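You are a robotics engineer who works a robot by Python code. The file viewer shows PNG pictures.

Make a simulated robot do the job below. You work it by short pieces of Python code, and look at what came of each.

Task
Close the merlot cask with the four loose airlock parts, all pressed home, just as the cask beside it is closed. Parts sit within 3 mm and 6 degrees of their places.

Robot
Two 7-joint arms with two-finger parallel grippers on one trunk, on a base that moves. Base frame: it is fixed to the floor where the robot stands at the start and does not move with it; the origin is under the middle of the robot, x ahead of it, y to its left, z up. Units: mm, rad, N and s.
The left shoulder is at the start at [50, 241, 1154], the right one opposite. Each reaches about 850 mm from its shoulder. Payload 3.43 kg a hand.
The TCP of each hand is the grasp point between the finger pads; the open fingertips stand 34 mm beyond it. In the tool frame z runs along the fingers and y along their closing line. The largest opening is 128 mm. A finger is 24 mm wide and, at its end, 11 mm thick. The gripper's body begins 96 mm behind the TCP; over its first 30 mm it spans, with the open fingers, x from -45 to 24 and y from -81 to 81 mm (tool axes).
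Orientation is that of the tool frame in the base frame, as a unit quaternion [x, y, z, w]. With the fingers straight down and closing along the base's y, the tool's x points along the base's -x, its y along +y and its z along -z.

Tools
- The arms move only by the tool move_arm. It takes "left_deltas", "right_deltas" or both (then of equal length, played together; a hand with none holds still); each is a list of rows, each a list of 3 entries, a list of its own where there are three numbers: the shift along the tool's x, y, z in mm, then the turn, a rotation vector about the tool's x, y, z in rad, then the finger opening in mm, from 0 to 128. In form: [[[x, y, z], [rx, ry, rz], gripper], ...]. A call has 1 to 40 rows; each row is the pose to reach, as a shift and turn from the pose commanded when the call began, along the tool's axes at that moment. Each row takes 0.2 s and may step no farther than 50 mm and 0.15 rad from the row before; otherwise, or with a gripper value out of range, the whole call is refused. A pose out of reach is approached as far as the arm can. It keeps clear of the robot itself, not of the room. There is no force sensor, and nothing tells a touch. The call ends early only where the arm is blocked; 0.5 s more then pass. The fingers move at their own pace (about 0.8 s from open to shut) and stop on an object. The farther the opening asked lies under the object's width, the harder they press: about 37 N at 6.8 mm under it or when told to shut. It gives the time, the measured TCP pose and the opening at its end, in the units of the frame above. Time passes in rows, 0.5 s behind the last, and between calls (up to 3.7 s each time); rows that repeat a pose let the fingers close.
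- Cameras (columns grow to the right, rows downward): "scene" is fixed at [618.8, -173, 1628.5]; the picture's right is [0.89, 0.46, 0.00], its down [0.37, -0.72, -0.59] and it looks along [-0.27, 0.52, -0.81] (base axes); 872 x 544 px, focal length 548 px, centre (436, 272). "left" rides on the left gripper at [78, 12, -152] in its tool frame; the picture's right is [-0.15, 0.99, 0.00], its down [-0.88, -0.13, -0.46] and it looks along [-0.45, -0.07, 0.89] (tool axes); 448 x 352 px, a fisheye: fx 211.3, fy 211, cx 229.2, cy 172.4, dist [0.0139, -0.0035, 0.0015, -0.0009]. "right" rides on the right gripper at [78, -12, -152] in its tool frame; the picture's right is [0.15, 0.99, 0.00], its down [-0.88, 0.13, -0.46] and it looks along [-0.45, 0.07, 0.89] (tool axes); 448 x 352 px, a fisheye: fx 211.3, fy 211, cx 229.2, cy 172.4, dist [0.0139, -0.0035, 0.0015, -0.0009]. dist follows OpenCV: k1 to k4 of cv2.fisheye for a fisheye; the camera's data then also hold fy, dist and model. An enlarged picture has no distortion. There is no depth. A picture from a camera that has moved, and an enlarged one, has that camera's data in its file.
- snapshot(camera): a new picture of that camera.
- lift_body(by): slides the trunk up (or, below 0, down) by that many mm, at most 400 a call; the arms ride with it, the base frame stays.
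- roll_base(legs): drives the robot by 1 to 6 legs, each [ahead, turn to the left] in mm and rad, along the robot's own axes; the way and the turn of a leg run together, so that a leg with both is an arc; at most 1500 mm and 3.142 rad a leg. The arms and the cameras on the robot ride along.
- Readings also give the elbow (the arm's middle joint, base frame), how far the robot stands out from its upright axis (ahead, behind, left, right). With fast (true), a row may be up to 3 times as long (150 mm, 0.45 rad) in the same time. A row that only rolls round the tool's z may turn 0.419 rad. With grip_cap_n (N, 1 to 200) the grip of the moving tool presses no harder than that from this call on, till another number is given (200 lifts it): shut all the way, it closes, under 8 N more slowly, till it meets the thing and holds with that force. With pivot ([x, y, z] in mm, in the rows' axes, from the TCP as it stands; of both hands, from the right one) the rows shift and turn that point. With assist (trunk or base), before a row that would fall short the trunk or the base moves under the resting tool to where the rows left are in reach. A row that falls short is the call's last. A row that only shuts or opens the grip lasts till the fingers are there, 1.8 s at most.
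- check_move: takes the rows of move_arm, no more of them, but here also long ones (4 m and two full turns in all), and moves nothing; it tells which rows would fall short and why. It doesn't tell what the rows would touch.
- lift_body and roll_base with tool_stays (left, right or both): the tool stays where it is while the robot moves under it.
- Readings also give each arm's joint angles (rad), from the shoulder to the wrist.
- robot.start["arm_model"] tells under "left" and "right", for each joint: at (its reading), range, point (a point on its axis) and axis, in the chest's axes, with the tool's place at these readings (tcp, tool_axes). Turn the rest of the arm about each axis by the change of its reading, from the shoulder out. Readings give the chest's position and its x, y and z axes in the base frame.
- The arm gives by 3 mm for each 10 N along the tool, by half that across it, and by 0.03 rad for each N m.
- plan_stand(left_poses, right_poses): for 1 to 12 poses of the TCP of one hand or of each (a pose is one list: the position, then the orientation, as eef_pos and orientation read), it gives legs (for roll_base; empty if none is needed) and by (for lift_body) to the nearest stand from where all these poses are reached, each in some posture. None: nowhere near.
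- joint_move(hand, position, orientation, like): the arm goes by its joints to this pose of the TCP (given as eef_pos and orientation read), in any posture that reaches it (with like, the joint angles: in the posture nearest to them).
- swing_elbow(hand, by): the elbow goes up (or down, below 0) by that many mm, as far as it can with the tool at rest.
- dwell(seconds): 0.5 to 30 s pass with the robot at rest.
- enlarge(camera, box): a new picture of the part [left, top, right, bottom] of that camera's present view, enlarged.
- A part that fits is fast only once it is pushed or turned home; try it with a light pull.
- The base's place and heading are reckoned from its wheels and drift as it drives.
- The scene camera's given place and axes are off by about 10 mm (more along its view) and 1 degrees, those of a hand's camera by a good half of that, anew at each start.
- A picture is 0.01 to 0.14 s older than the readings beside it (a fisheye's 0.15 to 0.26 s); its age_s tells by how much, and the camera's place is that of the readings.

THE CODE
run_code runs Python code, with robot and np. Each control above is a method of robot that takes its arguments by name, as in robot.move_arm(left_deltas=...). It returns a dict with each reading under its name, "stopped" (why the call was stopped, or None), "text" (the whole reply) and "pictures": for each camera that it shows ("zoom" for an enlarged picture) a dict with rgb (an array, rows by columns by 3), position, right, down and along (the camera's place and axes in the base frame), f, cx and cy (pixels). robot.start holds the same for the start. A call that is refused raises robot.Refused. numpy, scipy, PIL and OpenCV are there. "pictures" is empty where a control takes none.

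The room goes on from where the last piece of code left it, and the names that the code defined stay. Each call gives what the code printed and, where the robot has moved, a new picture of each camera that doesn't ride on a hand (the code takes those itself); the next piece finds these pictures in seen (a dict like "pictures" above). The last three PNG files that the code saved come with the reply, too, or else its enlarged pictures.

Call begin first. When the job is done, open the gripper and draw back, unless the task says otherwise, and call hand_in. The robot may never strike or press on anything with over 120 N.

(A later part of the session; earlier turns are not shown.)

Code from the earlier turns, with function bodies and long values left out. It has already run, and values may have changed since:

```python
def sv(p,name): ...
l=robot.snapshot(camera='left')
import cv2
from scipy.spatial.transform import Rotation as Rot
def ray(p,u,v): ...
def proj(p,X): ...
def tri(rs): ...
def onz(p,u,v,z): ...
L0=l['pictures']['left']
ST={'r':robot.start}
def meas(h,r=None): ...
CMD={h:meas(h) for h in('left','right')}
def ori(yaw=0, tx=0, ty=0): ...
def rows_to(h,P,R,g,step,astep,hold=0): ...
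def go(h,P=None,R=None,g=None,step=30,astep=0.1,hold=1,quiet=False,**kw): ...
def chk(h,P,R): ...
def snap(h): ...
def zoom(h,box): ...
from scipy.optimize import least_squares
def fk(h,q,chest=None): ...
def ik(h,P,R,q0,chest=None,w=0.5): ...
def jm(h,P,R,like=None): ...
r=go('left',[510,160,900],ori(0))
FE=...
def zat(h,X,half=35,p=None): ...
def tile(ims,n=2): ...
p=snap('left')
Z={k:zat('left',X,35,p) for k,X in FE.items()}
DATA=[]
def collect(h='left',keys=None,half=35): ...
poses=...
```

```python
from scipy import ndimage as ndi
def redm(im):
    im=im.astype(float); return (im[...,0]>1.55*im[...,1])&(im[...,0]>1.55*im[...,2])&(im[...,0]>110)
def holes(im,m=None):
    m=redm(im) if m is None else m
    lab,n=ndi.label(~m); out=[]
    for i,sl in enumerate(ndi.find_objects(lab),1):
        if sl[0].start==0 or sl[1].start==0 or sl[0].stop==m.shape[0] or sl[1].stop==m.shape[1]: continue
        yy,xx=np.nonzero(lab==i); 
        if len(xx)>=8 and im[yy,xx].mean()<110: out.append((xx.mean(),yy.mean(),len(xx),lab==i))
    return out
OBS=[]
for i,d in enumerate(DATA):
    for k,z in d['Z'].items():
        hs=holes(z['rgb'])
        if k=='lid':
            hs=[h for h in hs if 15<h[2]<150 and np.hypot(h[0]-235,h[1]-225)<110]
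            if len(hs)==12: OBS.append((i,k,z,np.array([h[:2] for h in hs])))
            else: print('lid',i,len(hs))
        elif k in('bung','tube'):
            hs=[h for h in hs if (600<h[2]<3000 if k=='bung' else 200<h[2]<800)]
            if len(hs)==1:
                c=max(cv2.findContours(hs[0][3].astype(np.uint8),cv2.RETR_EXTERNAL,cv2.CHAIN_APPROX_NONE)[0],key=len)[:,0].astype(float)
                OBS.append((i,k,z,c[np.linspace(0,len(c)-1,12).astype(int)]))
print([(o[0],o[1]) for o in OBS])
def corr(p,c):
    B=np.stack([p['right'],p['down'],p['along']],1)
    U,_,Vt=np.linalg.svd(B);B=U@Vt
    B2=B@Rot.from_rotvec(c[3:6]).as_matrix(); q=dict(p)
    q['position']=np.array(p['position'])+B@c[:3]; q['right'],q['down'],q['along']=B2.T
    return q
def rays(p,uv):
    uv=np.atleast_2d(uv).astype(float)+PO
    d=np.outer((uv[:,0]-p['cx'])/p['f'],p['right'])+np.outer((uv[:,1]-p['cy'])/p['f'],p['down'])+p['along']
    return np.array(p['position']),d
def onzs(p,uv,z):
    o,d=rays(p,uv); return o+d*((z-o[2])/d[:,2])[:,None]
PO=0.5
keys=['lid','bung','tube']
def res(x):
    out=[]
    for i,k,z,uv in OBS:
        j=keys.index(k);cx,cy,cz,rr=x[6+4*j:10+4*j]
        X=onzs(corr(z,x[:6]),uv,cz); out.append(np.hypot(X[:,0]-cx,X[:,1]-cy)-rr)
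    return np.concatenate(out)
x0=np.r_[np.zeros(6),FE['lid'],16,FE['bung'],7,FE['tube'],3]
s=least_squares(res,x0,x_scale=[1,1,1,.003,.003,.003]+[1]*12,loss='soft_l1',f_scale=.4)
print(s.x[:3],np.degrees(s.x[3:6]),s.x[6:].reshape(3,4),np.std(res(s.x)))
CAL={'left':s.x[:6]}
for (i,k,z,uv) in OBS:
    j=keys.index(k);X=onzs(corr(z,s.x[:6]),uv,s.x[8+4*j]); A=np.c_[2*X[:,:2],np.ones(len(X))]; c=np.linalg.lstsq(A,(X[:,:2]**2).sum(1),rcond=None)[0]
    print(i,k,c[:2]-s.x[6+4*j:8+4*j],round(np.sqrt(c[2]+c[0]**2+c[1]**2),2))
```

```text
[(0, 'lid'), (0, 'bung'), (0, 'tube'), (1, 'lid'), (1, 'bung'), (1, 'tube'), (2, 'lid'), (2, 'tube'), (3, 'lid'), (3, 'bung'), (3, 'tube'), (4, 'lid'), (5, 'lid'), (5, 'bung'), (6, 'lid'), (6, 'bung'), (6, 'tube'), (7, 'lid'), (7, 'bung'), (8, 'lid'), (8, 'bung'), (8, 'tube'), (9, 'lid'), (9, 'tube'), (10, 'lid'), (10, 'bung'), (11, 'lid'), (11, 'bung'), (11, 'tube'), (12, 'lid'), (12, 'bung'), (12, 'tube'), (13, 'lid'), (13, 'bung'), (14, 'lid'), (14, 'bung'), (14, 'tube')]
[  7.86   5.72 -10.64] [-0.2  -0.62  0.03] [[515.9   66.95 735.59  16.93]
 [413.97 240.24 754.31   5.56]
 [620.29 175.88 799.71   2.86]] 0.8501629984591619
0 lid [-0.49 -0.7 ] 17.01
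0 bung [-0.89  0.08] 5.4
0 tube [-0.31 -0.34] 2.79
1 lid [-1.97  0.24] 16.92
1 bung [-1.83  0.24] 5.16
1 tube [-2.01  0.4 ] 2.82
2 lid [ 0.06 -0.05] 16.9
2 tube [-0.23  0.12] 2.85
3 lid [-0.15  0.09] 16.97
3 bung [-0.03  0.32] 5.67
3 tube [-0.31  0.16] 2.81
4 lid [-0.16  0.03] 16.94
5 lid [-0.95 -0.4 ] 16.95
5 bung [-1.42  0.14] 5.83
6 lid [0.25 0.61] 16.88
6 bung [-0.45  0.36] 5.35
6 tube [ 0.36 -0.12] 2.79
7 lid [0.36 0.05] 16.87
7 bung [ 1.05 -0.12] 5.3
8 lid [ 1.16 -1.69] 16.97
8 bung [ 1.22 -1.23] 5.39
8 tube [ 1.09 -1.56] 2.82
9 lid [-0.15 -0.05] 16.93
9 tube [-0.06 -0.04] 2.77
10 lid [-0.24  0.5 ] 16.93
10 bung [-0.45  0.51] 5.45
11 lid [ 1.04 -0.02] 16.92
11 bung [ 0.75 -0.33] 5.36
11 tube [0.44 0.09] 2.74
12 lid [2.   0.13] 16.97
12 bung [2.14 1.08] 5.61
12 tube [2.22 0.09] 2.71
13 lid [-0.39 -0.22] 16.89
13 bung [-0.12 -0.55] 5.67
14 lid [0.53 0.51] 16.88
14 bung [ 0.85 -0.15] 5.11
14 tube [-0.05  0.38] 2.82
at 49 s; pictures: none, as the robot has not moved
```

```python
cm=[([510,160,900],ori(0)),([540,110,900],ori(0)),([560,200,910],ori(0)),([520,150,910],ori(45)),([520,150,920],ori(90)),([520,150,920],ori(-45)),([520,130,920],ori(-90)),([520,150,920],ori(-45))]+poses
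for d,c in zip(DATA,cm): d['cmd']=(np.array(c[0],float),c[1])
def camB(p):
    B=np.stack([p['right'],p['down'],p['along']],1); U,_,Vt=np.linalg.svd(B); return Rot.from_matrix(U@Vt)
rel=[(d['pose'][1].inv().apply(d['full']['position']-d['pose'][0]),d['pose'][1].inv()*camB(d['full'])) for d in DATA]
print(np.array([r_[0] for r_ in rel]))
MT={'left':(np.mean([r_[0] for r_ in rel],0),Rot.concatenate([r_[1] for r_ in rel]).mean())}
print(np.degrees([(r_[1]*MT['left'][1].inv()).as_rotvec() for r_ in rel]).std(0))
def setcam(p,pose,h='left'):
    q=dict(p); q['position']=pose[0]+pose[1].apply(MT[h][0]); q['right'],q['down'],q['along']=(pose[1]*MT[h][1]).as_matrix().T; return q
def toolfromcam(p,h='left'):
    R=camB(p)*MT[h][1].inv(); return np.array(p['position'])-R.apply(MT[h][0]),R
def blend(d,a,b):
    P,R=toolfromcam(d['full'],d['h']); Pc,Rc=d['cmd']
    return P+a*(Pc-P),Rot.from_rotvec(b*(Rc*R.inv()).as_rotvec())*R
for a,b in [(0,0),(1,1),(1,0),(0,1),(.5,.5),(.7,.7)]:
    ps=[blend(d,a,b) for d in DATA]
    O2=[(i,k,setcam(z,ps[i]),uv) for i,k,z,uv in OBS]
    def res2(x):
        out=[]
        for i,k,z,uv in O2:
            j=keys.index(k);cx,cy,cz,rr=x[6+4*j:10+4*j]
            X=onzs(corr(z,x[:6]),uv,cz); out.append(np.hypot(X[:,0]-cx,X[:,1]-cy)-rr)
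        return np.concatenate(out)
    s2=least_squares(res2,s.x,x_scale=[1,1,1,.003,.003,.003]+[1]*12)
    print(a,b,s2.x[:3],np.degrees(s2.x[3:6]),s2.x[6:],round(np.std(res2(s2.x)),3))
```

```text
[[  78.1    10.15 -154.31]
 [  78.19   10.95 -153.31]
 [  76.89    9.05 -151.41]
 [  77.7    10.75 -151.43]
 [  78.6    10.83 -153.47]
 [  77.04   10.92 -153.16]
 [  77.28   13.12 -152.99]
 [  75.25   10.89 -152.28]
 [  75.7    10.55 -153.56]
 [  77.52    9.87 -152.58]
 [  77.81   10.19 -152.33]
 [  75.5    11.8  -152.86]
 [  74.27   10.52 -153.16]
 [  76.69   10.6  -152.51]
 [  77.79   11.9  -152.51]]
[0.1  0.07 0.08]
0 0 [  8.3    5.24 -10.31] [-0.25 -0.62 -0.16] [516.14  67.15 735.93  16.92 413.81 239.88 754.31   5.49 620.15 176.26
 799.61   2.9 ] 0.836
1 1 [ 4.61  2.93 -9.27] [-0.36 -0.12  0.49] [514.78  67.51 732.78  16.93 413.16 241.44 751.66   5.49 619.22 175.55
 798.28   2.9 ] 0.713
1 0 [ 5.73  2.97 -9.12] [-0.32 -0.22  0.1 ] [515.06  67.51 733.25  16.92 412.72 240.75 751.9    5.45 619.4  176.31
 797.4    2.86] 0.515
0 1 [  7.03   5.12 -10.53] [-0.3  -0.49  0.21] [515.88  67.11 735.31  16.93 414.14 240.62 753.83   5.46 619.97 175.55
 800.47   2.83] 0.59
0.5 0.5 [ 6.4   3.98 -9.82] [-0.32 -0.36  0.16] [515.47  67.31 734.29  16.92 413.44 240.68 752.84   5.44 619.67 175.93
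 798.92   2.81] 0.405
0.7 0.7 [ 5.68  3.53 -9.61] [-0.34 -0.26  0.29] [515.19  67.39 733.67  16.92 413.31 240.99 752.33   5.45 619.5  175.79
 798.65   2.83] 0.442
at 49 s; pictures: none, as the robot has not moved
```

```python
go('left',[600,110,930],ori(0))
FP=[]
for g in (128,60,4):
    go('left',g=g,hold=4); w=ST['r']['left_gripper_width']; p=snap('left'); P,R=toolfromcam(p)
    for sgn in(-1,1):
        z=zat('left',P+R.apply([0,sgn*w/2,25]),35,corr(p,np.r_[6,4,-9.8,-.0055,-.006,.003])); FP.append((w,sgn,z))
sv(tile([f[2] for f in FP[:4]],2),'a.png'); sv(cv2.resize(FP[4][2]['rgb'],None,fx=2,fy=2,interpolation=cv2.INTER_CUBIC),'b.png')
```

```text
left at [599.8 110.6 929.4] err [-0.2  0.6 -0.6] aerr(deg) [ 0.   -0.11  0.  ] w 127.8 stopped None
left at [599.9 110.7 929.7] err [-0.1  0.7 -0.3] aerr(deg) [ 0.   -0.23  0.  ] w 127.8 stopped None
left at [599.9 110.8 929.7] err [-0.1  0.8 -0.3] aerr(deg) [ 0.   -0.23  0.  ] w 60.0 stopped None
left at [599.9 110.7 929.6] err [-0.1  0.7 -0.4] aerr(deg) [ 0.   -0.23  0.  ] w 4.2 stopped None
at 55 s; pictures: scene, a.png, b.png
```

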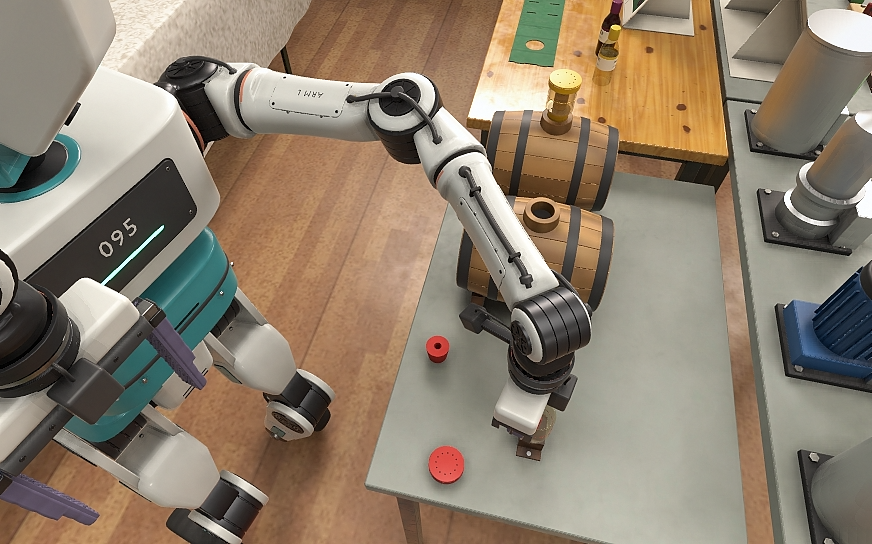

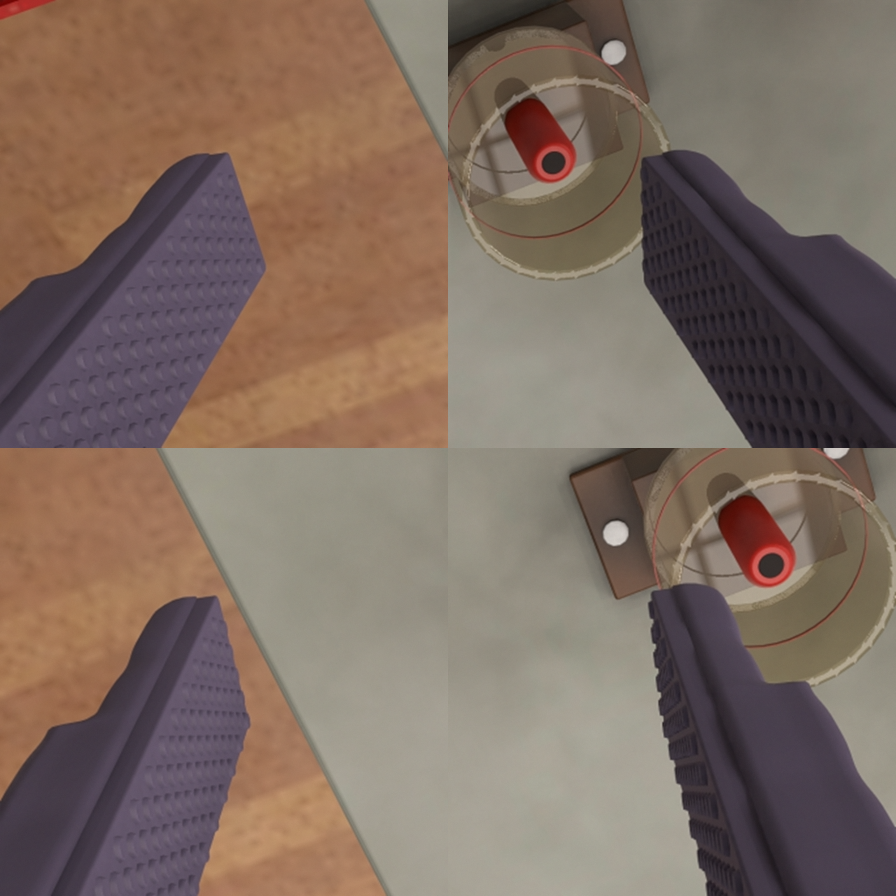

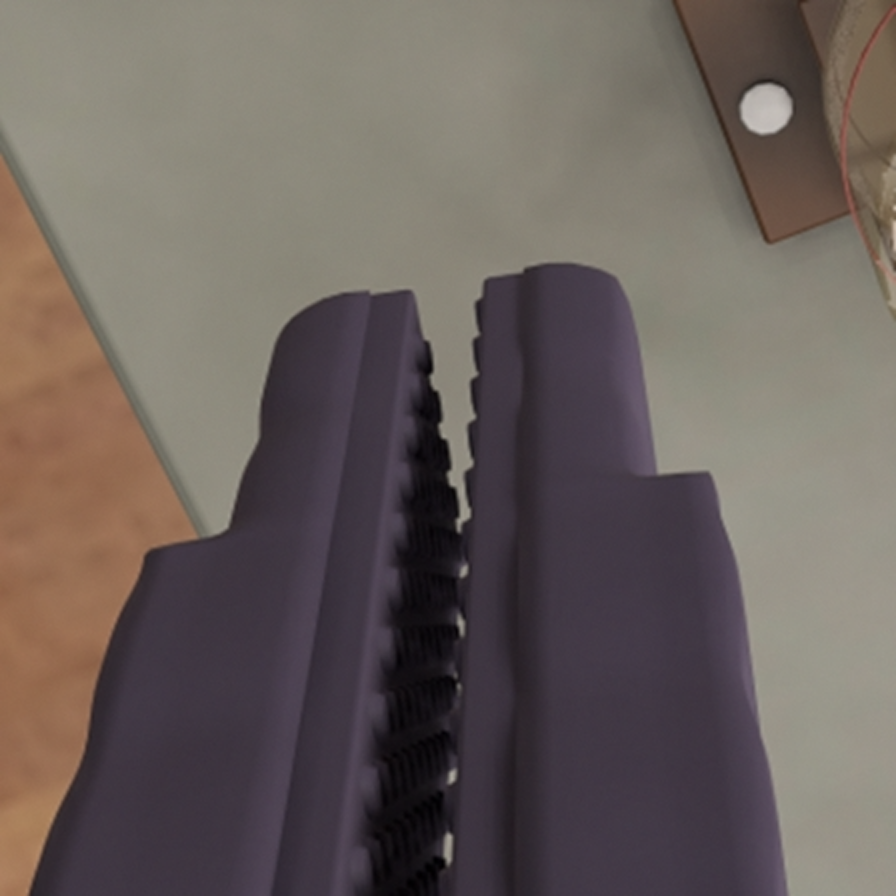

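```python
FO=[(0,-1,1,(228,153)),(0,-1,-1,(265.5,268)),(1,1,1,(194,158)),(1,1,-1,(196,283)),(2,-1,1,(218,148)),(2,-1,-1,(250,276)),(3,1,1,(204,142)),(4,-1,1,(206,145)),(4,1,1,(242.5,140))]
I0=(np.zeros(3),Rot.identity())
def pose3(d):
    P,R=toolfromcam(d['full'],d['h']); ps=[(P,R),d['pose'],d['cmd']]; w=np.array([.3,.3,.4])
    return sum(a*p[0] for a,p in zip(w,ps)),Rot.concatenate([p[1] for p in ps]).mean(w)
# nominal mount from start data
print(MT['left'][0],MT['left'][1].as_matrix().T)
p0=L0; P0,R0q=meas('left',l); print(R0q.inv().apply(p0['position']-P0),(R0q.inv()*camB(p0)).as_matrix().T)
ss=robot.snapshot(camera='left'); print(ss.keys())
```

```text
[  76.96   10.81 -152.79] [[-0.15  0.99 -0.  ]
 [-0.88 -0.13 -0.46]
 [-0.45 -0.07  0.89]]
Traceback (most recent call last):
  File "code14", line 9, in <module>
    p0=L0; P0,R0q=meas('left',l); print(R0q.inv().apply(p0['position']-P0),(R0q.inv()*camB(p0)).as_matrix().T)
                  ~~~~^^^^^^^^^^
  File "code4", line 4, in meas
    r=r or ST['r']; return np.array(r[h+'_eef_pos'],float),Rot.from_quat(r[h+'_orientation'])
                                    ~^^^^^^^^^^^^^^
KeyError: 'left_eef_pos'
at 55 s; pictures: none, as the robot has not moved
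```

```python
ps=[pose3(d) for d in DATA]
nD=len(DATA)
def res3(x,wf=1,full=False):
    out=[];pv=x[21:].reshape(nD,6)
    for i,k,z,uv in OBS:
        j=keys.index(k);cx,cy,cz,rr=x[6+4*j:10+4*j]
        pose=(ps[i][0]+pv[i,:3],Rot.from_rotvec(pv[i,3:]/300)*ps[i][1])
        X=onzs(corr(setcam(z,pose),x[:6]),uv,cz); out.append((np.hypot(X[:,0]-cx,X[:,1]-cy)-rr)/(0.12 if k!='bung' else .5))
    a,e,zt=x[18:21]; fr=[]
    for i,sg,sx,uv in FO:
        w,_,z=FP[i]; fr.append((proj(corr(setcam(z,I0),x[:6]),[sx*a,sg*(w/2+e),zt])[0]-np.array(uv)))
    if full: print(np.array(fr))
    out.append(wf*np.ravel(fr)/2.)
    out+= [pv[:,:3].ravel()/.4,pv[:,3:].ravel()/.4,[(zt-34)/1.,(a-11)/2,e/2]]
    return np.concatenate(out)
for wf in(0,1):
    s3=least_squares(res3,np.r_[s2.x,11,0,34,np.zeros(nD*6)],args=(wf,),x_scale='jac')
    sd=np.sqrt(np.diag(np.linalg.inv(s3.jac.T@s3.jac)))
    print(s3.x[:3],np.degrees(s3.x[3:6]),s3.x[6:21],2*s3.cost,len(s3.fun)); print(' sd',sd[:3],np.degrees(sd[3:6]),sd[6:21]); res3(s3.x,1,True)
```

```text
[ 6.07  3.53 -9.78] [-0.37 -0.32  0.28] [515.14  67.6  734.64  16.88 413.6  240.77 753.49   5.42 619.29 175.81
 799.14   2.79  11.     0.    34.  ] 213.6958941852349 555
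 sd [0.47 0.54 0.8 ] [0.08 0.09 0.12] [0.26 0.32 0.86 0.06 0.49 0.49 0.91 0.05 0.42 0.33 0.71 0.01 2.   2.
 1.  ]
[[ 6.05 -0.16]
 [ 4.38 -5.7 ]
 [-4.42  0.43]
 [-3.47 -5.81]
 [ 4.94 -0.29]
 [ 2.79 -7.53]
 [-4.83  2.49]
 [ 6.14 -0.4 ]
 [-4.05  0.72]]
[ 6.11  3.17 -9.89] [-0.41 -0.32  0.26] [515.08  67.54 734.24  16.9  413.36 240.89 753.     5.43 619.32 175.92
 798.79   2.79  11.59   0.69  33.37] 217.16759301028029 555
 sd [0.31 0.43 0.67] [0.07 0.07 0.09] [0.22 0.28 0.78 0.05 0.39 0.4  0.8  0.05 0.39 0.25 0.64 0.01 0.13 0.16
 0.63]
[[ 0.22 -0.09]
 [ 0.77  0.32]
 [ 0.26 -0.79]
 [ 1.08 -0.43]
 [-0.76 -0.23]
 [-1.03 -0.9 ]
 [-0.66  1.22]
 [ 0.85 -0.36]
 [-0.54 -0.52]]
at 55 s; pictures: none, as the robot has not moved
```

```python
CAL['left']=s3.x[:6].copy()
for d,pp,v in zip(DATA,ps,s3.x[21:].reshape(nD,6)): d['best']=(pp[0]+v[:3],Rot.from_rotvec(v[3:]/300)*pp[1])
FE.update(lid=s3.x[6:9],bung=s3.x[10:13],tube=s3.x[14:17],hole=np.array([497,442,955.]),ref=np.array([437,677,1000.]))
def collect(h='left',keys=None,half=35):
    r=robot.dwell(seconds=0.5); ST['r']=r
    p=snap(h)
    d=dict(h=h,pose=meas(h,r),full=p,Z={},cmd=CMD[h]); d['best']=pose3(d)
    pc=corr(p,CAL.get(h,np.zeros(6)))
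    for k in keys or FE:
        u,v=proj(pc,FE[k])[0]
        if 25<u<423 and 25<v<260: d['Z'][k]=zat(h,FE[k],half,pc)
    DATA.append(d); return d
def cam(d,k): return corr(setcam(d['Z'][k] if k else d['full'],d['best'],d['h']),CAL[d['h']])
go('left',[520,180,1100],ori(0),g=128)
n0=len(DATA)
for P,R in [([500,440,1100],ori(0)),([497,442,1030],ori(0)),([540,420,1060],ori(0)),([500,440,1060],ori(60)),([480,480,1100],ori(60)),([500,440,1060],ori(-60)),([500,440,1070],ori(0))]:
    rr=robot.check_move(left_deltas=rows_to('left',P,R,128,30,0.14))
    if 'every row is in reach' not in rr['text']: print('skip',P,rr['text']); continue
    go('left',P,R,astep=0.14); collect(keys=['hole','ref'],half=40); print(ST['r']['left_joint angles'])
sv(tile([z for d in DATA[n0:] for z in d['Z'].values()],4),'a.png')
```

```text
left at [ 520.4  179.7 1099.1] err [ 0.4 -0.3 -0.9] aerr(deg) [-0.11  0.11 -0.11] w 127.6 stopped None
left at [ 500.4  440.1 1099. ] err [ 0.4  0.1 -1. ] aerr(deg) [-0.23  0.23 -0.11] w 127.6 stopped None
[2.159, 0.965, -1.93, 1.215, 1.833, -1.812, 0.222]
left at [ 497.6  441.  1029.4] err [ 0.6 -1.  -0.6] aerr(deg) [-0.11  0.23 -0.11] w 127.6 stopped None
[2.07, 1.042, -1.974, 1.342, 1.803, -1.662, 0.258]
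left at [ 539.2  420.3 1060.4] err [-0.8  0.3  0.4] aerr(deg) [-0.11  0.23 -0.11] w 127.6 stopped None
[2.056, 0.855, -1.969, 1.11, 1.861, -1.693, 0.209]
left at [ 499.8  439.4 1060.2] err [-0.2 -0.6  0.2] aerr(deg) [-0.06  0.1   0.  ] w 127.6 stopped None
[2.147, 1.0, -2.016, 1.293, 1.845, -1.703, 1.288]
left at [ 479.1  481.7 1099.8] err [-0.9  1.7 -0.2] aerr(deg) [-0.16  0.04 -0.25] w 127.6 stopped None
[2.257, 1.04, -2.044, 1.22, 1.836, -1.81, 1.178]
left at [ 499.9  440.7 1059.5] err [-0.1  0.7 -0.5] aerr(deg) [ 0.11  0.2  -0.  ] w 127.6 stopped None
[2.075, 1.014, -1.906, 1.292, 1.792, -1.742, -0.792]
left at [ 501.5  440.1 1070.2] err [1.5 0.1 0.2] aerr(deg) [0.11 0.   0.23] w 127.6 stopped None
[2.14, 0.997, -1.972, 1.278, 1.831, -1.738, 0.241]
at 73 s; pictures: scene, a.png
```

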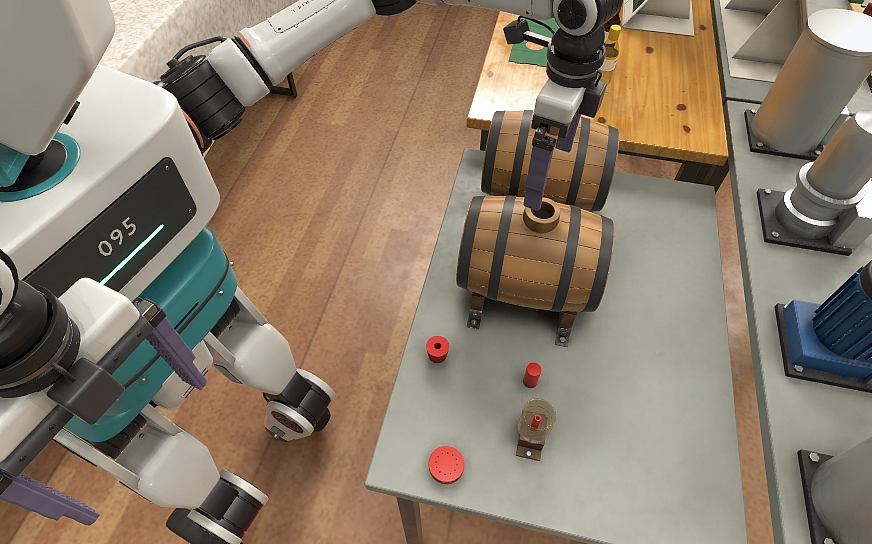

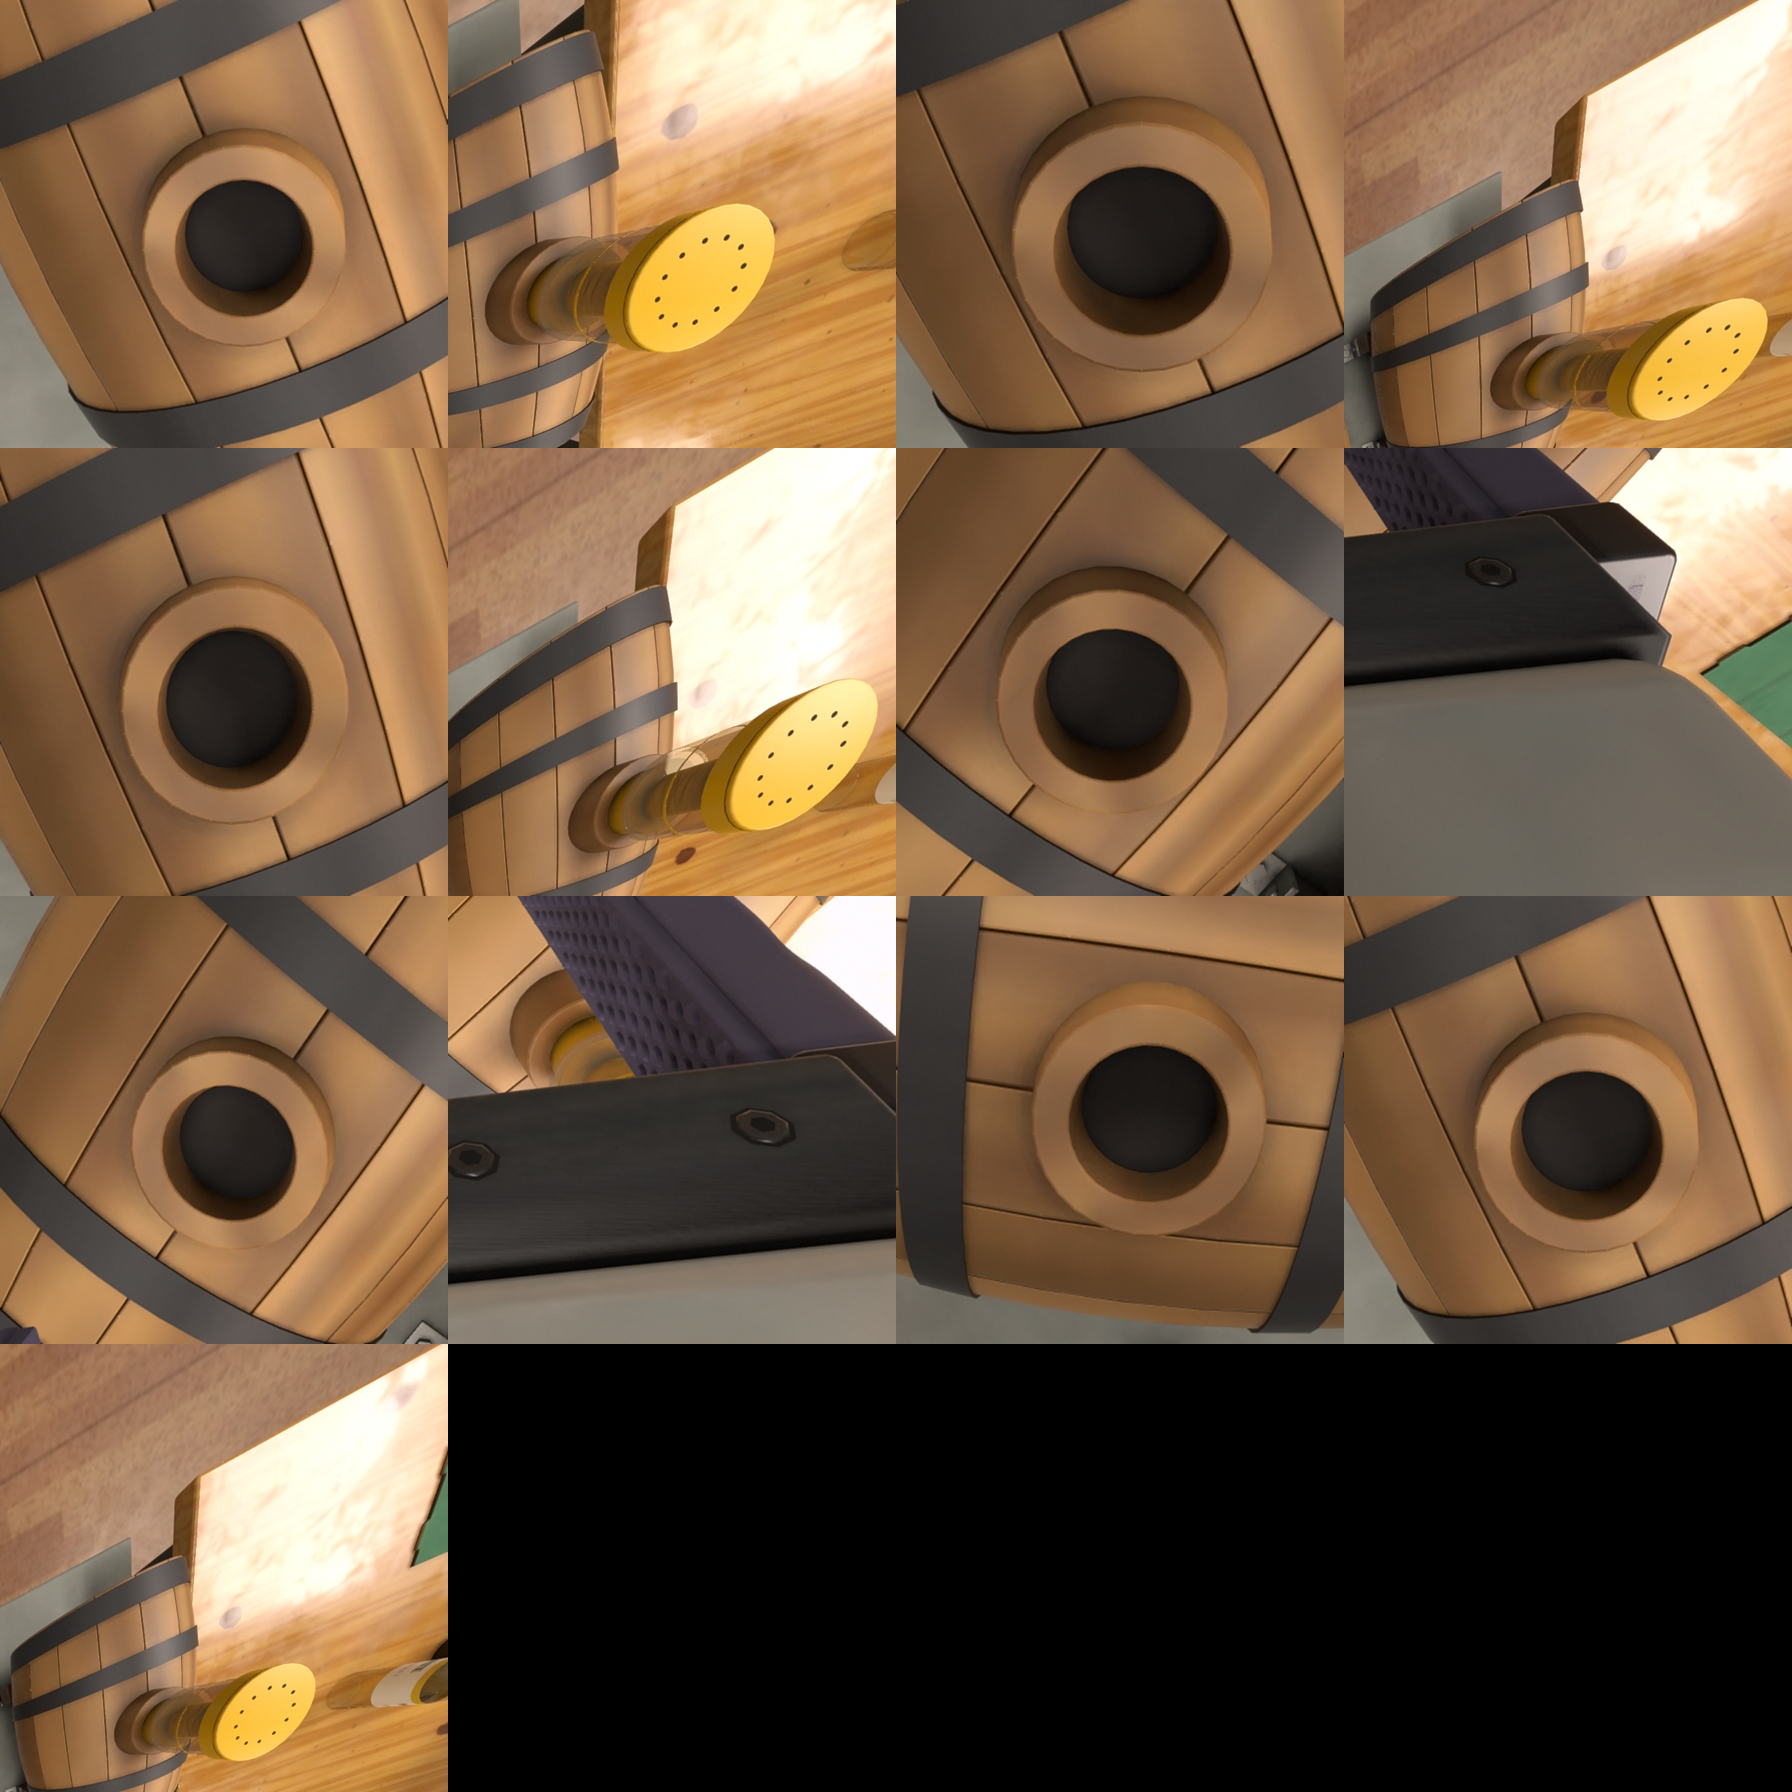

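```python
def fitc(obs,x0,verbose=True):
    # obs: list of (cam,uv); fit horizontal circle cx,cy,z,r
    def f(x): return np.concatenate([np.hypot(*(onzs(c,uv,x[2])[:,:2]-x[:2]).T)-x[3] for c,uv in obs])
    s=least_squares(f,x0,loss='soft_l1',f_scale=.5)
    if verbose:
        for c,uv in obs: print('  ',circ2(onzs(c,uv,s.x[2]))-[s.x[0],s.x[1],0])
    print('circle',s.x,'rms',np.std(f(s.x)).round(2)); return s.x
def circ2(X):
    A=np.c_[2*X[:,:2],np.ones(len(X))]; c=np.linalg.lstsq(A,(X[:,:2]**2).sum(1),rcond=None)[0]
    return np.array([c[0],c[1],np.sqrt(c[2]+c[0]**2+c[1]**2)])
def cpts(c,n=90,a0=0,a1=360):
    a=np.radians(np.linspace(a0,a1,n,endpoint=(a1-a0<360))); return np.c_[c[0]+c[3]*np.cos(a),c[1]+c[3]*np.sin(a),np.full(n,c[2])]
def edgec(cm_,c,rng_=3,sign=1,n=60,ch=None,a0=0,a1=360):
    im=cm_['rgb'].astype(float); g=im.mean(2) if ch is None else im@np.array(ch,float)
    g=ndi.gaussian_filter(g,.8); out=[]; rs=np.linspace(-rng_,rng_,61)
    pts=np.stack([proj(cm_,cpts([c[0],c[1],c[2],c[3]+r_],n,a0,a1))-PO for r_ in rs],1)
    for pp in pts:
        v=ndi.map_coordinates(g,[pp[:,1],pp[:,0]],order=1,mode='nearest'); dv=np.gradient(v)
        dv=np.abs(dv) if sign==0 else sign*dv; out.append(pp[np.argmax(ndi.gaussian_filter1d(dv,1))])
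    return np.array(out)
def draw(cm_,cs,sc=2,col=(0,255,0),n=48):
    im=cv2.resize(cm_['rgb'],None,fx=sc,fy=sc,interpolation=cv2.INTER_CUBIC)
    for c in cs:
        for u,v in proj(cm_,cpts(c,n) if len(c)==4 and np.ndim(c)==1 else c): cv2.circle(im,(int(round(u*sc-.5)),int(round(v*sc-.5))),1,col,-1)
    return im
obs=[]
for d in DATA[n0:]:
    c=cam(d,'hole'); g=c['rgb'].mean(2); lab,n=ndi.label(g<85); m=ndi.binary_fill_holes(lab==lab[235,240])
    ct=max(cv2.findContours(m.astype(np.uint8),cv2.RETR_EXTERNAL,cv2.CHAIN_APPROX_NONE)[0],key=len)[:,0][::8]
    obs.append((c,ct))
H=fitc(obs,[497,442,955,19],False)
for it in range(2): H=fitc([(c,edgec(c,H,2.5,1)) for c,_ in obs],H,it)
HOBS=[(c,edgec(c,H,2.5,1)) for c,_ in obs]
ro=[]
for d in DATA[n0:]:
    if 'ref' in d['Z']:
        c=cam(d,'ref'); im=c['rgb'].astype(float); m=(im[...,0]>200)&(im[...,1]>150)&(im[...,2]<140)
        hs=[h for h in holes(im*.6,m) if h[2]<60]; 
        if len(hs)>=12:
            uv=np.array([h[:2] for h in hs]); uv=uv[np.argsort(np.linalg.norm(uv-np.median(uv,0),axis=1))[:12]]; ro.append((c,uv))
RL=fitc(ro,[437,677,1040,17])
```

```text
circle [502.54 446.05 955.86  19.57] rms 0.26
circle [502.48 445.95 955.95  19.57] rms 0.21
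   [-0.28  0.36 19.58]
   [ 0.05  0.07 19.6 ]
   [ 0.12  0.37 19.64]
   [-0.09 -0.16 19.56]
   [ 0.12 -0.19 19.56]
   [-0.08 -0.13 19.55]
   [ 0.14 -0.22 19.55]
circle [502.48 445.95 955.93  19.57] rms 0.21
   [-0.19  0.38 17.  ]
   [-0.08  0.17 17.01]
   [ 0.49 -0.91 16.97]
circle [ 443.89  688.84 1036.99   17.01] rms 0.47
at 73 s; pictures: none, as the robot has not moved
```

```python
go('left',[330,400,1100],ori(0))
def zs(u,v,w=145): 
    h=w*544/872; return zoom('scene',[u-w/2,v-h/2,u+w/2,v+h/2])
SZ={'lid':zs(446,464),'bung':zs(437,349),'cup':zs(533,375),'tube':zs(537,428),'hole':zs(542,212),'ref':zs(562,102)}
im=tile([SZ[k]['rgb'][:,200:672] for k in SZ],3); sv(im,'a.png')
```

```text
left at [ 328.3  401.1 1099.8] err [-1.7  1.1 -0.2] aerr(deg) [ 0.   -0.23  0.11] w 127.6 stopped None
at 75 s; pictures: scene, a.png
```

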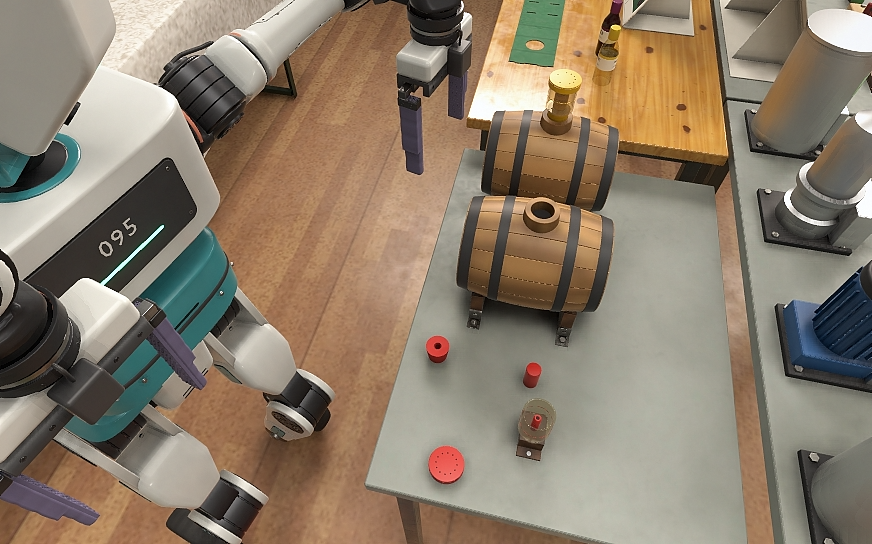

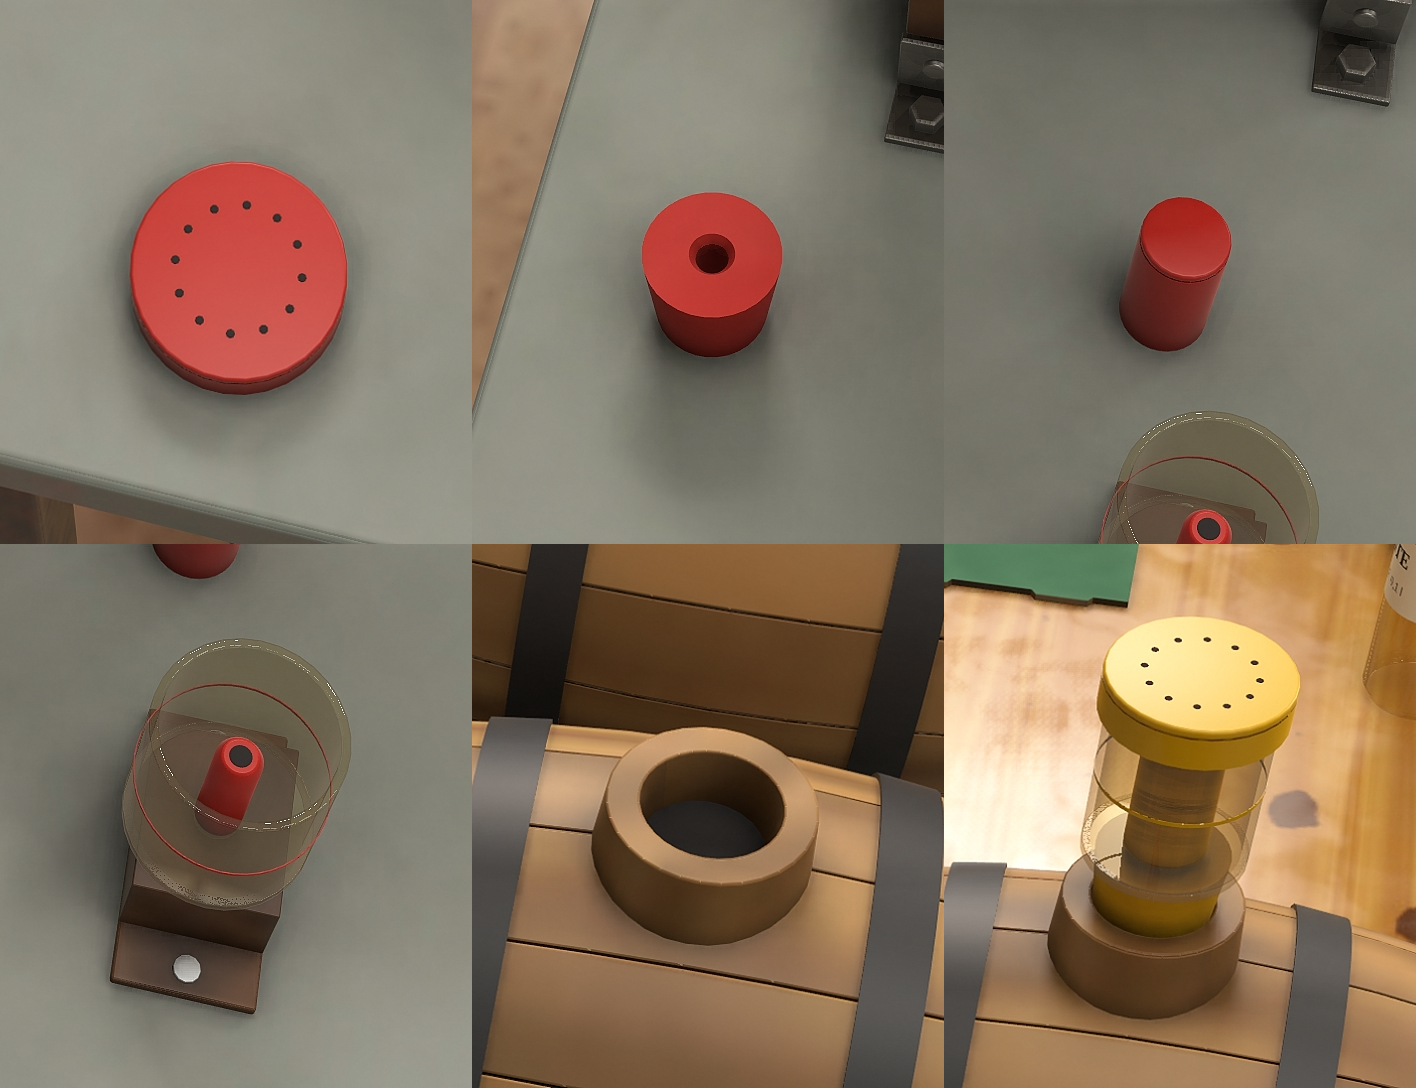

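```python
def dots(z,yellow=False,lo=15,hi=150):
    im=z['rgb'].astype(float)
    if yellow: m=(im[...,0]>200)&(im[...,1]>150)&(im[...,2]<170); hs=holes(im*.6,m)
    else: hs=holes(im)
    uv=np.array([h[:2] for h in hs if lo<h[2]<hi]); c=np.median(uv,0)
    for _ in range(3):
        u2=uv[np.argsort(np.linalg.norm(uv-c,axis=1))[:12]]; c=u2.mean(0)
    return u2
def ell(c,a,b,n=24): t=np.linspace(0,2*np.pi,n,endpoint=False); return np.c_[c[0]+a*np.cos(t),c[1]+b*np.sin(t)]
def cont(m,n=24):
    c=max(cv2.findContours(m.astype(np.uint8),cv2.RETR_EXTERNAL,cv2.CHAIN_APPROX_NONE)[0],key=len)[:,0].astype(float); return c[np.linspace(0,len(c)-1,n).astype(int)]
tb=[h for h in holes(SZ['tube']['rgb']) if 200<h[2]<800][0]
SO=[(SZ['lid'],dots(SZ['lid']),np.r_[FE['lid'],16.95]),(SZ['ref'],dots(SZ['ref'],True),RL),(SZ['tube'],cont(tb[3]),np.r_[FE['tube'],2.8]),
    (SZ['hole'],ell((440,803-544),72,53),H),(SZ['bung'],ell((440,255),70,62),np.r_[FE['bung'],20.5])]
def fs(x):
    out=[]
    for i,(z,uv,c) in enumerate(SO):
        X=onzs(corr(z,x[:6]),uv,c[2]); out.append((np.hypot(*(X[:,:2]-c[:2]).T)-(c[3] if i<4 else x[6]))/np.sqrt(len(uv)))
    return np.concatenate(out+[x[:3]/300])
ss=least_squares(fs,np.r_[np.zeros(6),20],x_scale='jac')
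for it in range(2):
    SO[3]=(SZ['hole'],edgec(corr(SZ['hole'],ss.x),H,2,1),H)
    cb=np.r_[FE['bung'],ss.x[6]]
    SO[4]=(SZ['bung'],edgec(corr(SZ['bung'],ss.x),cb,2,-1,ch=[1,0,0]),cb)
    ss=least_squares(fs,ss.x,x_scale='jac')
print(ss.x[:3],np.degrees(ss.x[3:6]),ss.x[6])
CAL['scene']=ss.x[:6]
for z,uv,c in SO: print(circ2(onzs(corr(z,ss.x),uv,c[2]))-[c[0],c[1],0])
SC={k:corr(z,CAL['scene']) for k,z in SZ.items()}
# top circles
def fittop(k,c,ch,sign,ds,rng_=2.5):
    cams=[SC[k]]+[cam(DATA[i],k) for i in ds]
    for it in range(3): c=fitc([(q,edgec(q,c,rng_,sign,ch=ch)) for q in cams],c,it==2)
    return c
BT=fittop('bung',np.r_[FE['bung'],ss.x[6]],[1,-.5,-.5],-1,[0,1,3,5,6,7,8,10,11,12,13,14])
print(tri([ray(SC['cup'],1185-944+200,238)]+[ray(cam(DATA[2],'cup'),(310-224)*2,(348-224)*2),ray(cam(DATA[3],'cup'),(1203-1120)*2,(321-224)*2),ray(cam(DATA[5],'cup'),(1204-1120)*2,(578-448)*2),ray(cam(DATA[6],'cup'),(329-224)*2,(779-672)*2)]))
```

```text
[  0.13 -14.63  -0.25] [-1.31  0.23  0.51] 21.190094271109896
[ 0.2  -0.95 17.02]
[-0.39  5.07 22.87]
[0.5  1.54 2.93]
[-0.88  0.83 19.39]
[-0.92 -0.45 21.2 ]
circle [413.08 240.17 754.98  21.05] rms 0.27
circle [413.08 240.17 755.    21.05] rms 0.25
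   [-0.03 -0.92 21.02]
   [-0.11 -0.01 21.02]
   [ 0.2   0.09 21.03]
   [-0.08  0.09 21.05]
   [ 0.27 -0.18 21.02]
   [-0.04 -0.11 21.07]
   [ 0.07  0.04 21.06]
   [-0.16  0.2  21.1 ]
   [-0.22  0.05 21.02]
   [ 0.02  0.32 21.09]
   [-0.08  0.11 21.07]
   [ 0.03 -0.2  21.02]
   [ 0.17  0.16 21.04]
circle [413.08 240.17 755.    21.05] rms 0.25
(array([583.71, 266.82, 769.48]), array([0.19, 1.18, 0.39, 0.61, 0.82]))
at 75 s; pictures: none, as the robot has not moved
```

```python
rd=np.array([(1178,640),(1207,639),(1235,648),(1254,663),(1260,680),(1250,696),(1227,706),(1197,707),(1168,698),(1149,683),(1144,665),(1155,649)])-[744,544]
SO[1]=(SZ['ref'],rd,RL); SO[4]=(SO[4][0],SO[4][1],BT)
ss=least_squares(fs,ss.x,x_scale='jac'); print(ss.x[:3],np.degrees(ss.x[3:6]),ss.x[6])
CAL['scene']=ss.x[:6]
for z,uv,c in SO: print(circ2(onzs(corr(z,ss.x),uv,c[2]))-[c[0],c[1],0])
SC={k:corr(z,CAL['scene']) for k,z in SZ.items()}
def zfrom(c,uv,ctr,r,side=1):
    # height where the ray meets vertical cylinder of radius r (near side)
    o,d=rays(c,uv); d=d[0]; a=d[:2]@d[:2]; e=o[:2]-np.array(ctr[:2]); b=e@d[:2]; D=b*b-a*(e@e-r*r); t=(-b-side*np.sqrt(D))/a; return o[2]+t*d[2]
LT=np.r_[FE['lid'],28.5]
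print('lid edge',circ2(onzs(SC['lid'],np.array([(331,271),(547,271),(440,162)]),733)))
print('lid bottom z',zfrom(SC['lid'],(437,394),LT,28.7))
print('bung bottom',[(z,circ2(onzs(SC['bung'],np.array([(384,315),(398,340),(440,356),(478,342),(496,315)]),z))) for z in (716,720,724)])
print('cup bottom',[(z,circ2(onzs(SC['cup'],np.array([(376,310),(388,338),(422,350),(450,340),(465,315)]),z))) for z in (716,720,724)])
print('cup top',[(z,circ2(onzs(SC['cup'],np.array([(397,237),(438,197),(486,238),(442,277)]),z))) for z in (766,769,772)])
print('body top',[(z,circ2(onzs(SC['tube'],np.array([(348,735-544),(447,639-544),(551,738-544),(455,829-544)]),z))) for z in (806,810,814,818)])
print('body bottom',[(z,circ2(onzs(SC['tube'],np.array([(323,805-544),(345,872-544),(420,909-544),(490,885-544)]),z))) for z in (750,754,758,762)])
```

```text
[-6.61  9.39 -0.43] [0.12 0.65 0.42] 21.24415177285882
[-0.01 -0.37 16.95]
[-0.12 -0.09 17.05]
[ 0.12 -0.03  2.92]
[ 0.03 -0.06 19.7 ]
[-0.02  0.56 21.24]
lid edge [515.27  67.33  28.64]
lid bottom z 720.0378968760159
bung bottom [(716, array([411.85, 243.77,  17.68])), (720, array([412.76, 241.89,  17.6 ])), (724, array([413.66, 240.01,  17.53]))]
cup bottom [(716, array([583.88, 270.22,  13.36])), (720, array([584.02, 268.23,  13.3 ])), (724, array([584.17, 266.23,  13.24]))]
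cup top [(766, array([583.44, 269.19,  12.71])), (769, array([583.55, 267.6 ,  12.67])), (772, array([583.67, 266.02,  12.62]))]
body top [(806, array([619.24, 179.76,  26.11])), (810, array([619.23, 177.99,  25.98])), (814, array([619.21, 176.21,  25.85])), (818, array([619.2 , 174.44,  25.72]))]
body bottom [(750, array([619.93, 177.87,  25.78])), (754, array([619.91, 176.22,  25.66])), (758, array([619.9 , 174.57,  25.54])), (762, array([619.88, 172.91,  25.42]))]
at 75 s; pictures: none, as the robot has not moved
```

```python
R=ori(0,0,-35)
print(R.apply([0,0,1]))
rr=chk('left',[300,570,1000],R)
if 'every row is in reach' in rr['text']:
    go('left',[300,570,1000],R,astep=.12)
    FE['head1']=np.array([385,415,830.]);FE['head2']=np.array([325,660,830.])
    d=collect(keys=['hole','ref','head1','head2'],half=45)
    sv(cv2.resize(d['full']['rgb'],None,fx=2,fy=2,interpolation=cv2.INTER_CUBIC),'a.png'); sv(tile(list(d['Z'].values()),2),'b.png')
```

```text
[ 0.57  0.   -0.82]
every row is in reach
left at [301.6 570.3 999.8] err [ 1.6  0.3 -0.2] aerr(deg) [-0.15  0.09 -0.29] w 127.6 stopped None
at 77 s; pictures: scene, a.png, b.png
```

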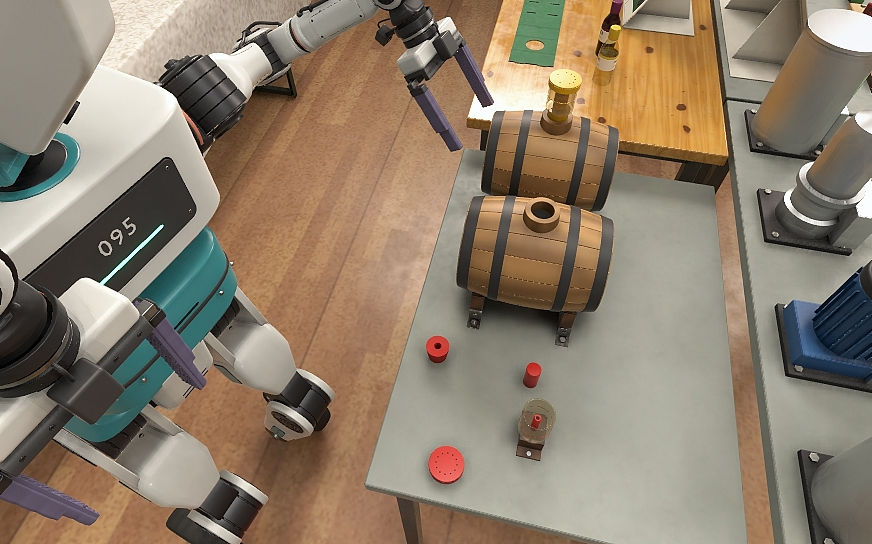

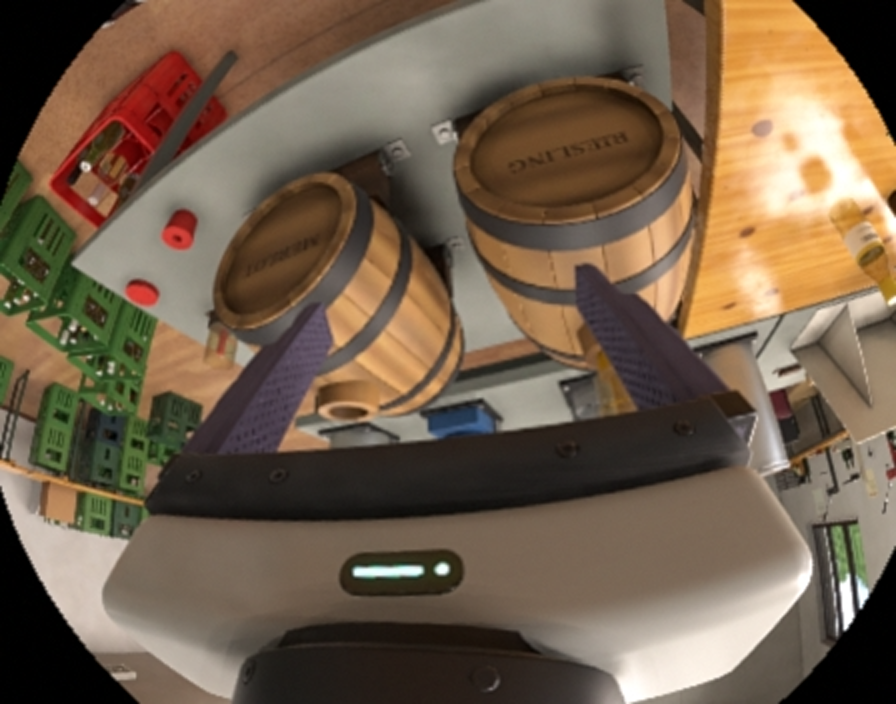

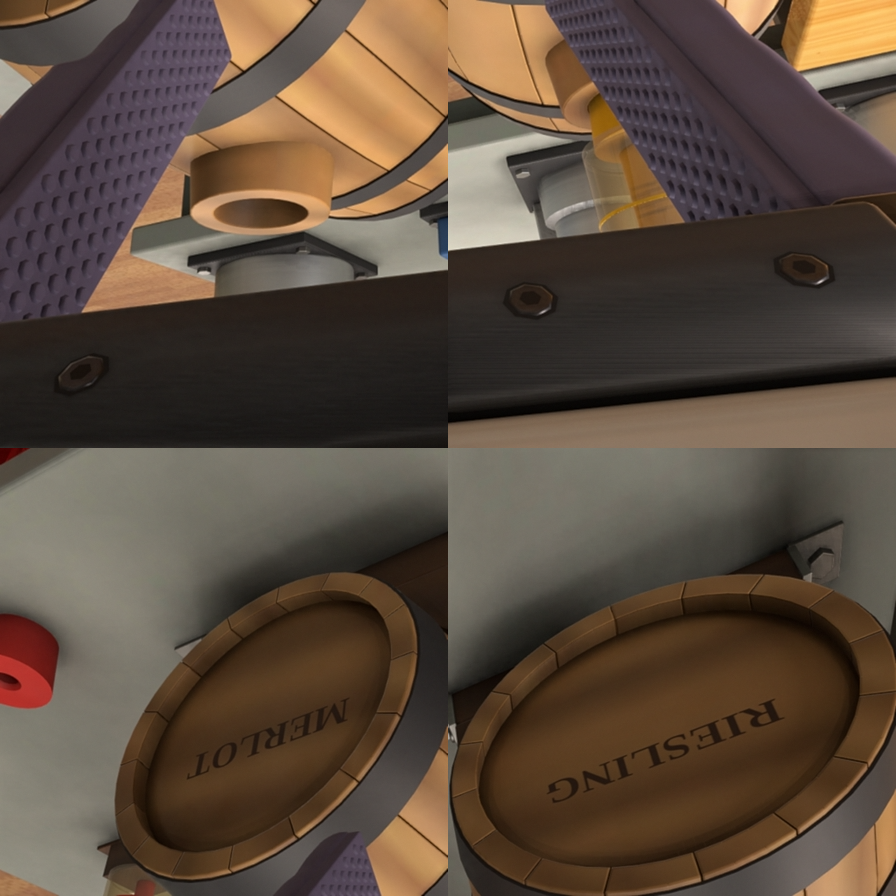

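```python
R=ori(0,0,-58)
rr=chk('left',[330,670,1010],R)
if 'every row is in reach' in rr['text']:
    go('left',[330,670,1010],R,astep=.12)
    FE['ref']=np.array([443.9,688.8,990])
    dref=collect(keys=['ref'],half=45); c=cam(dref,'ref')
    sv(np.hstack([draw(c,[]),draw(c,[np.r_[RL[:3],28.6],[RL[0],RL[1],955.9,19.6],[RL[0],RL[1],974,25.7]])])[::-1,::-1],'a.png')
```

```text
every row is in reach
left at [ 329.6  668.9 1009.6] err [-0.4 -1.1 -0.4] aerr(deg) [-0.04 -0.15 -0.16] w 127.6 stopped None
at 79 s; pictures: scene, a.png
```

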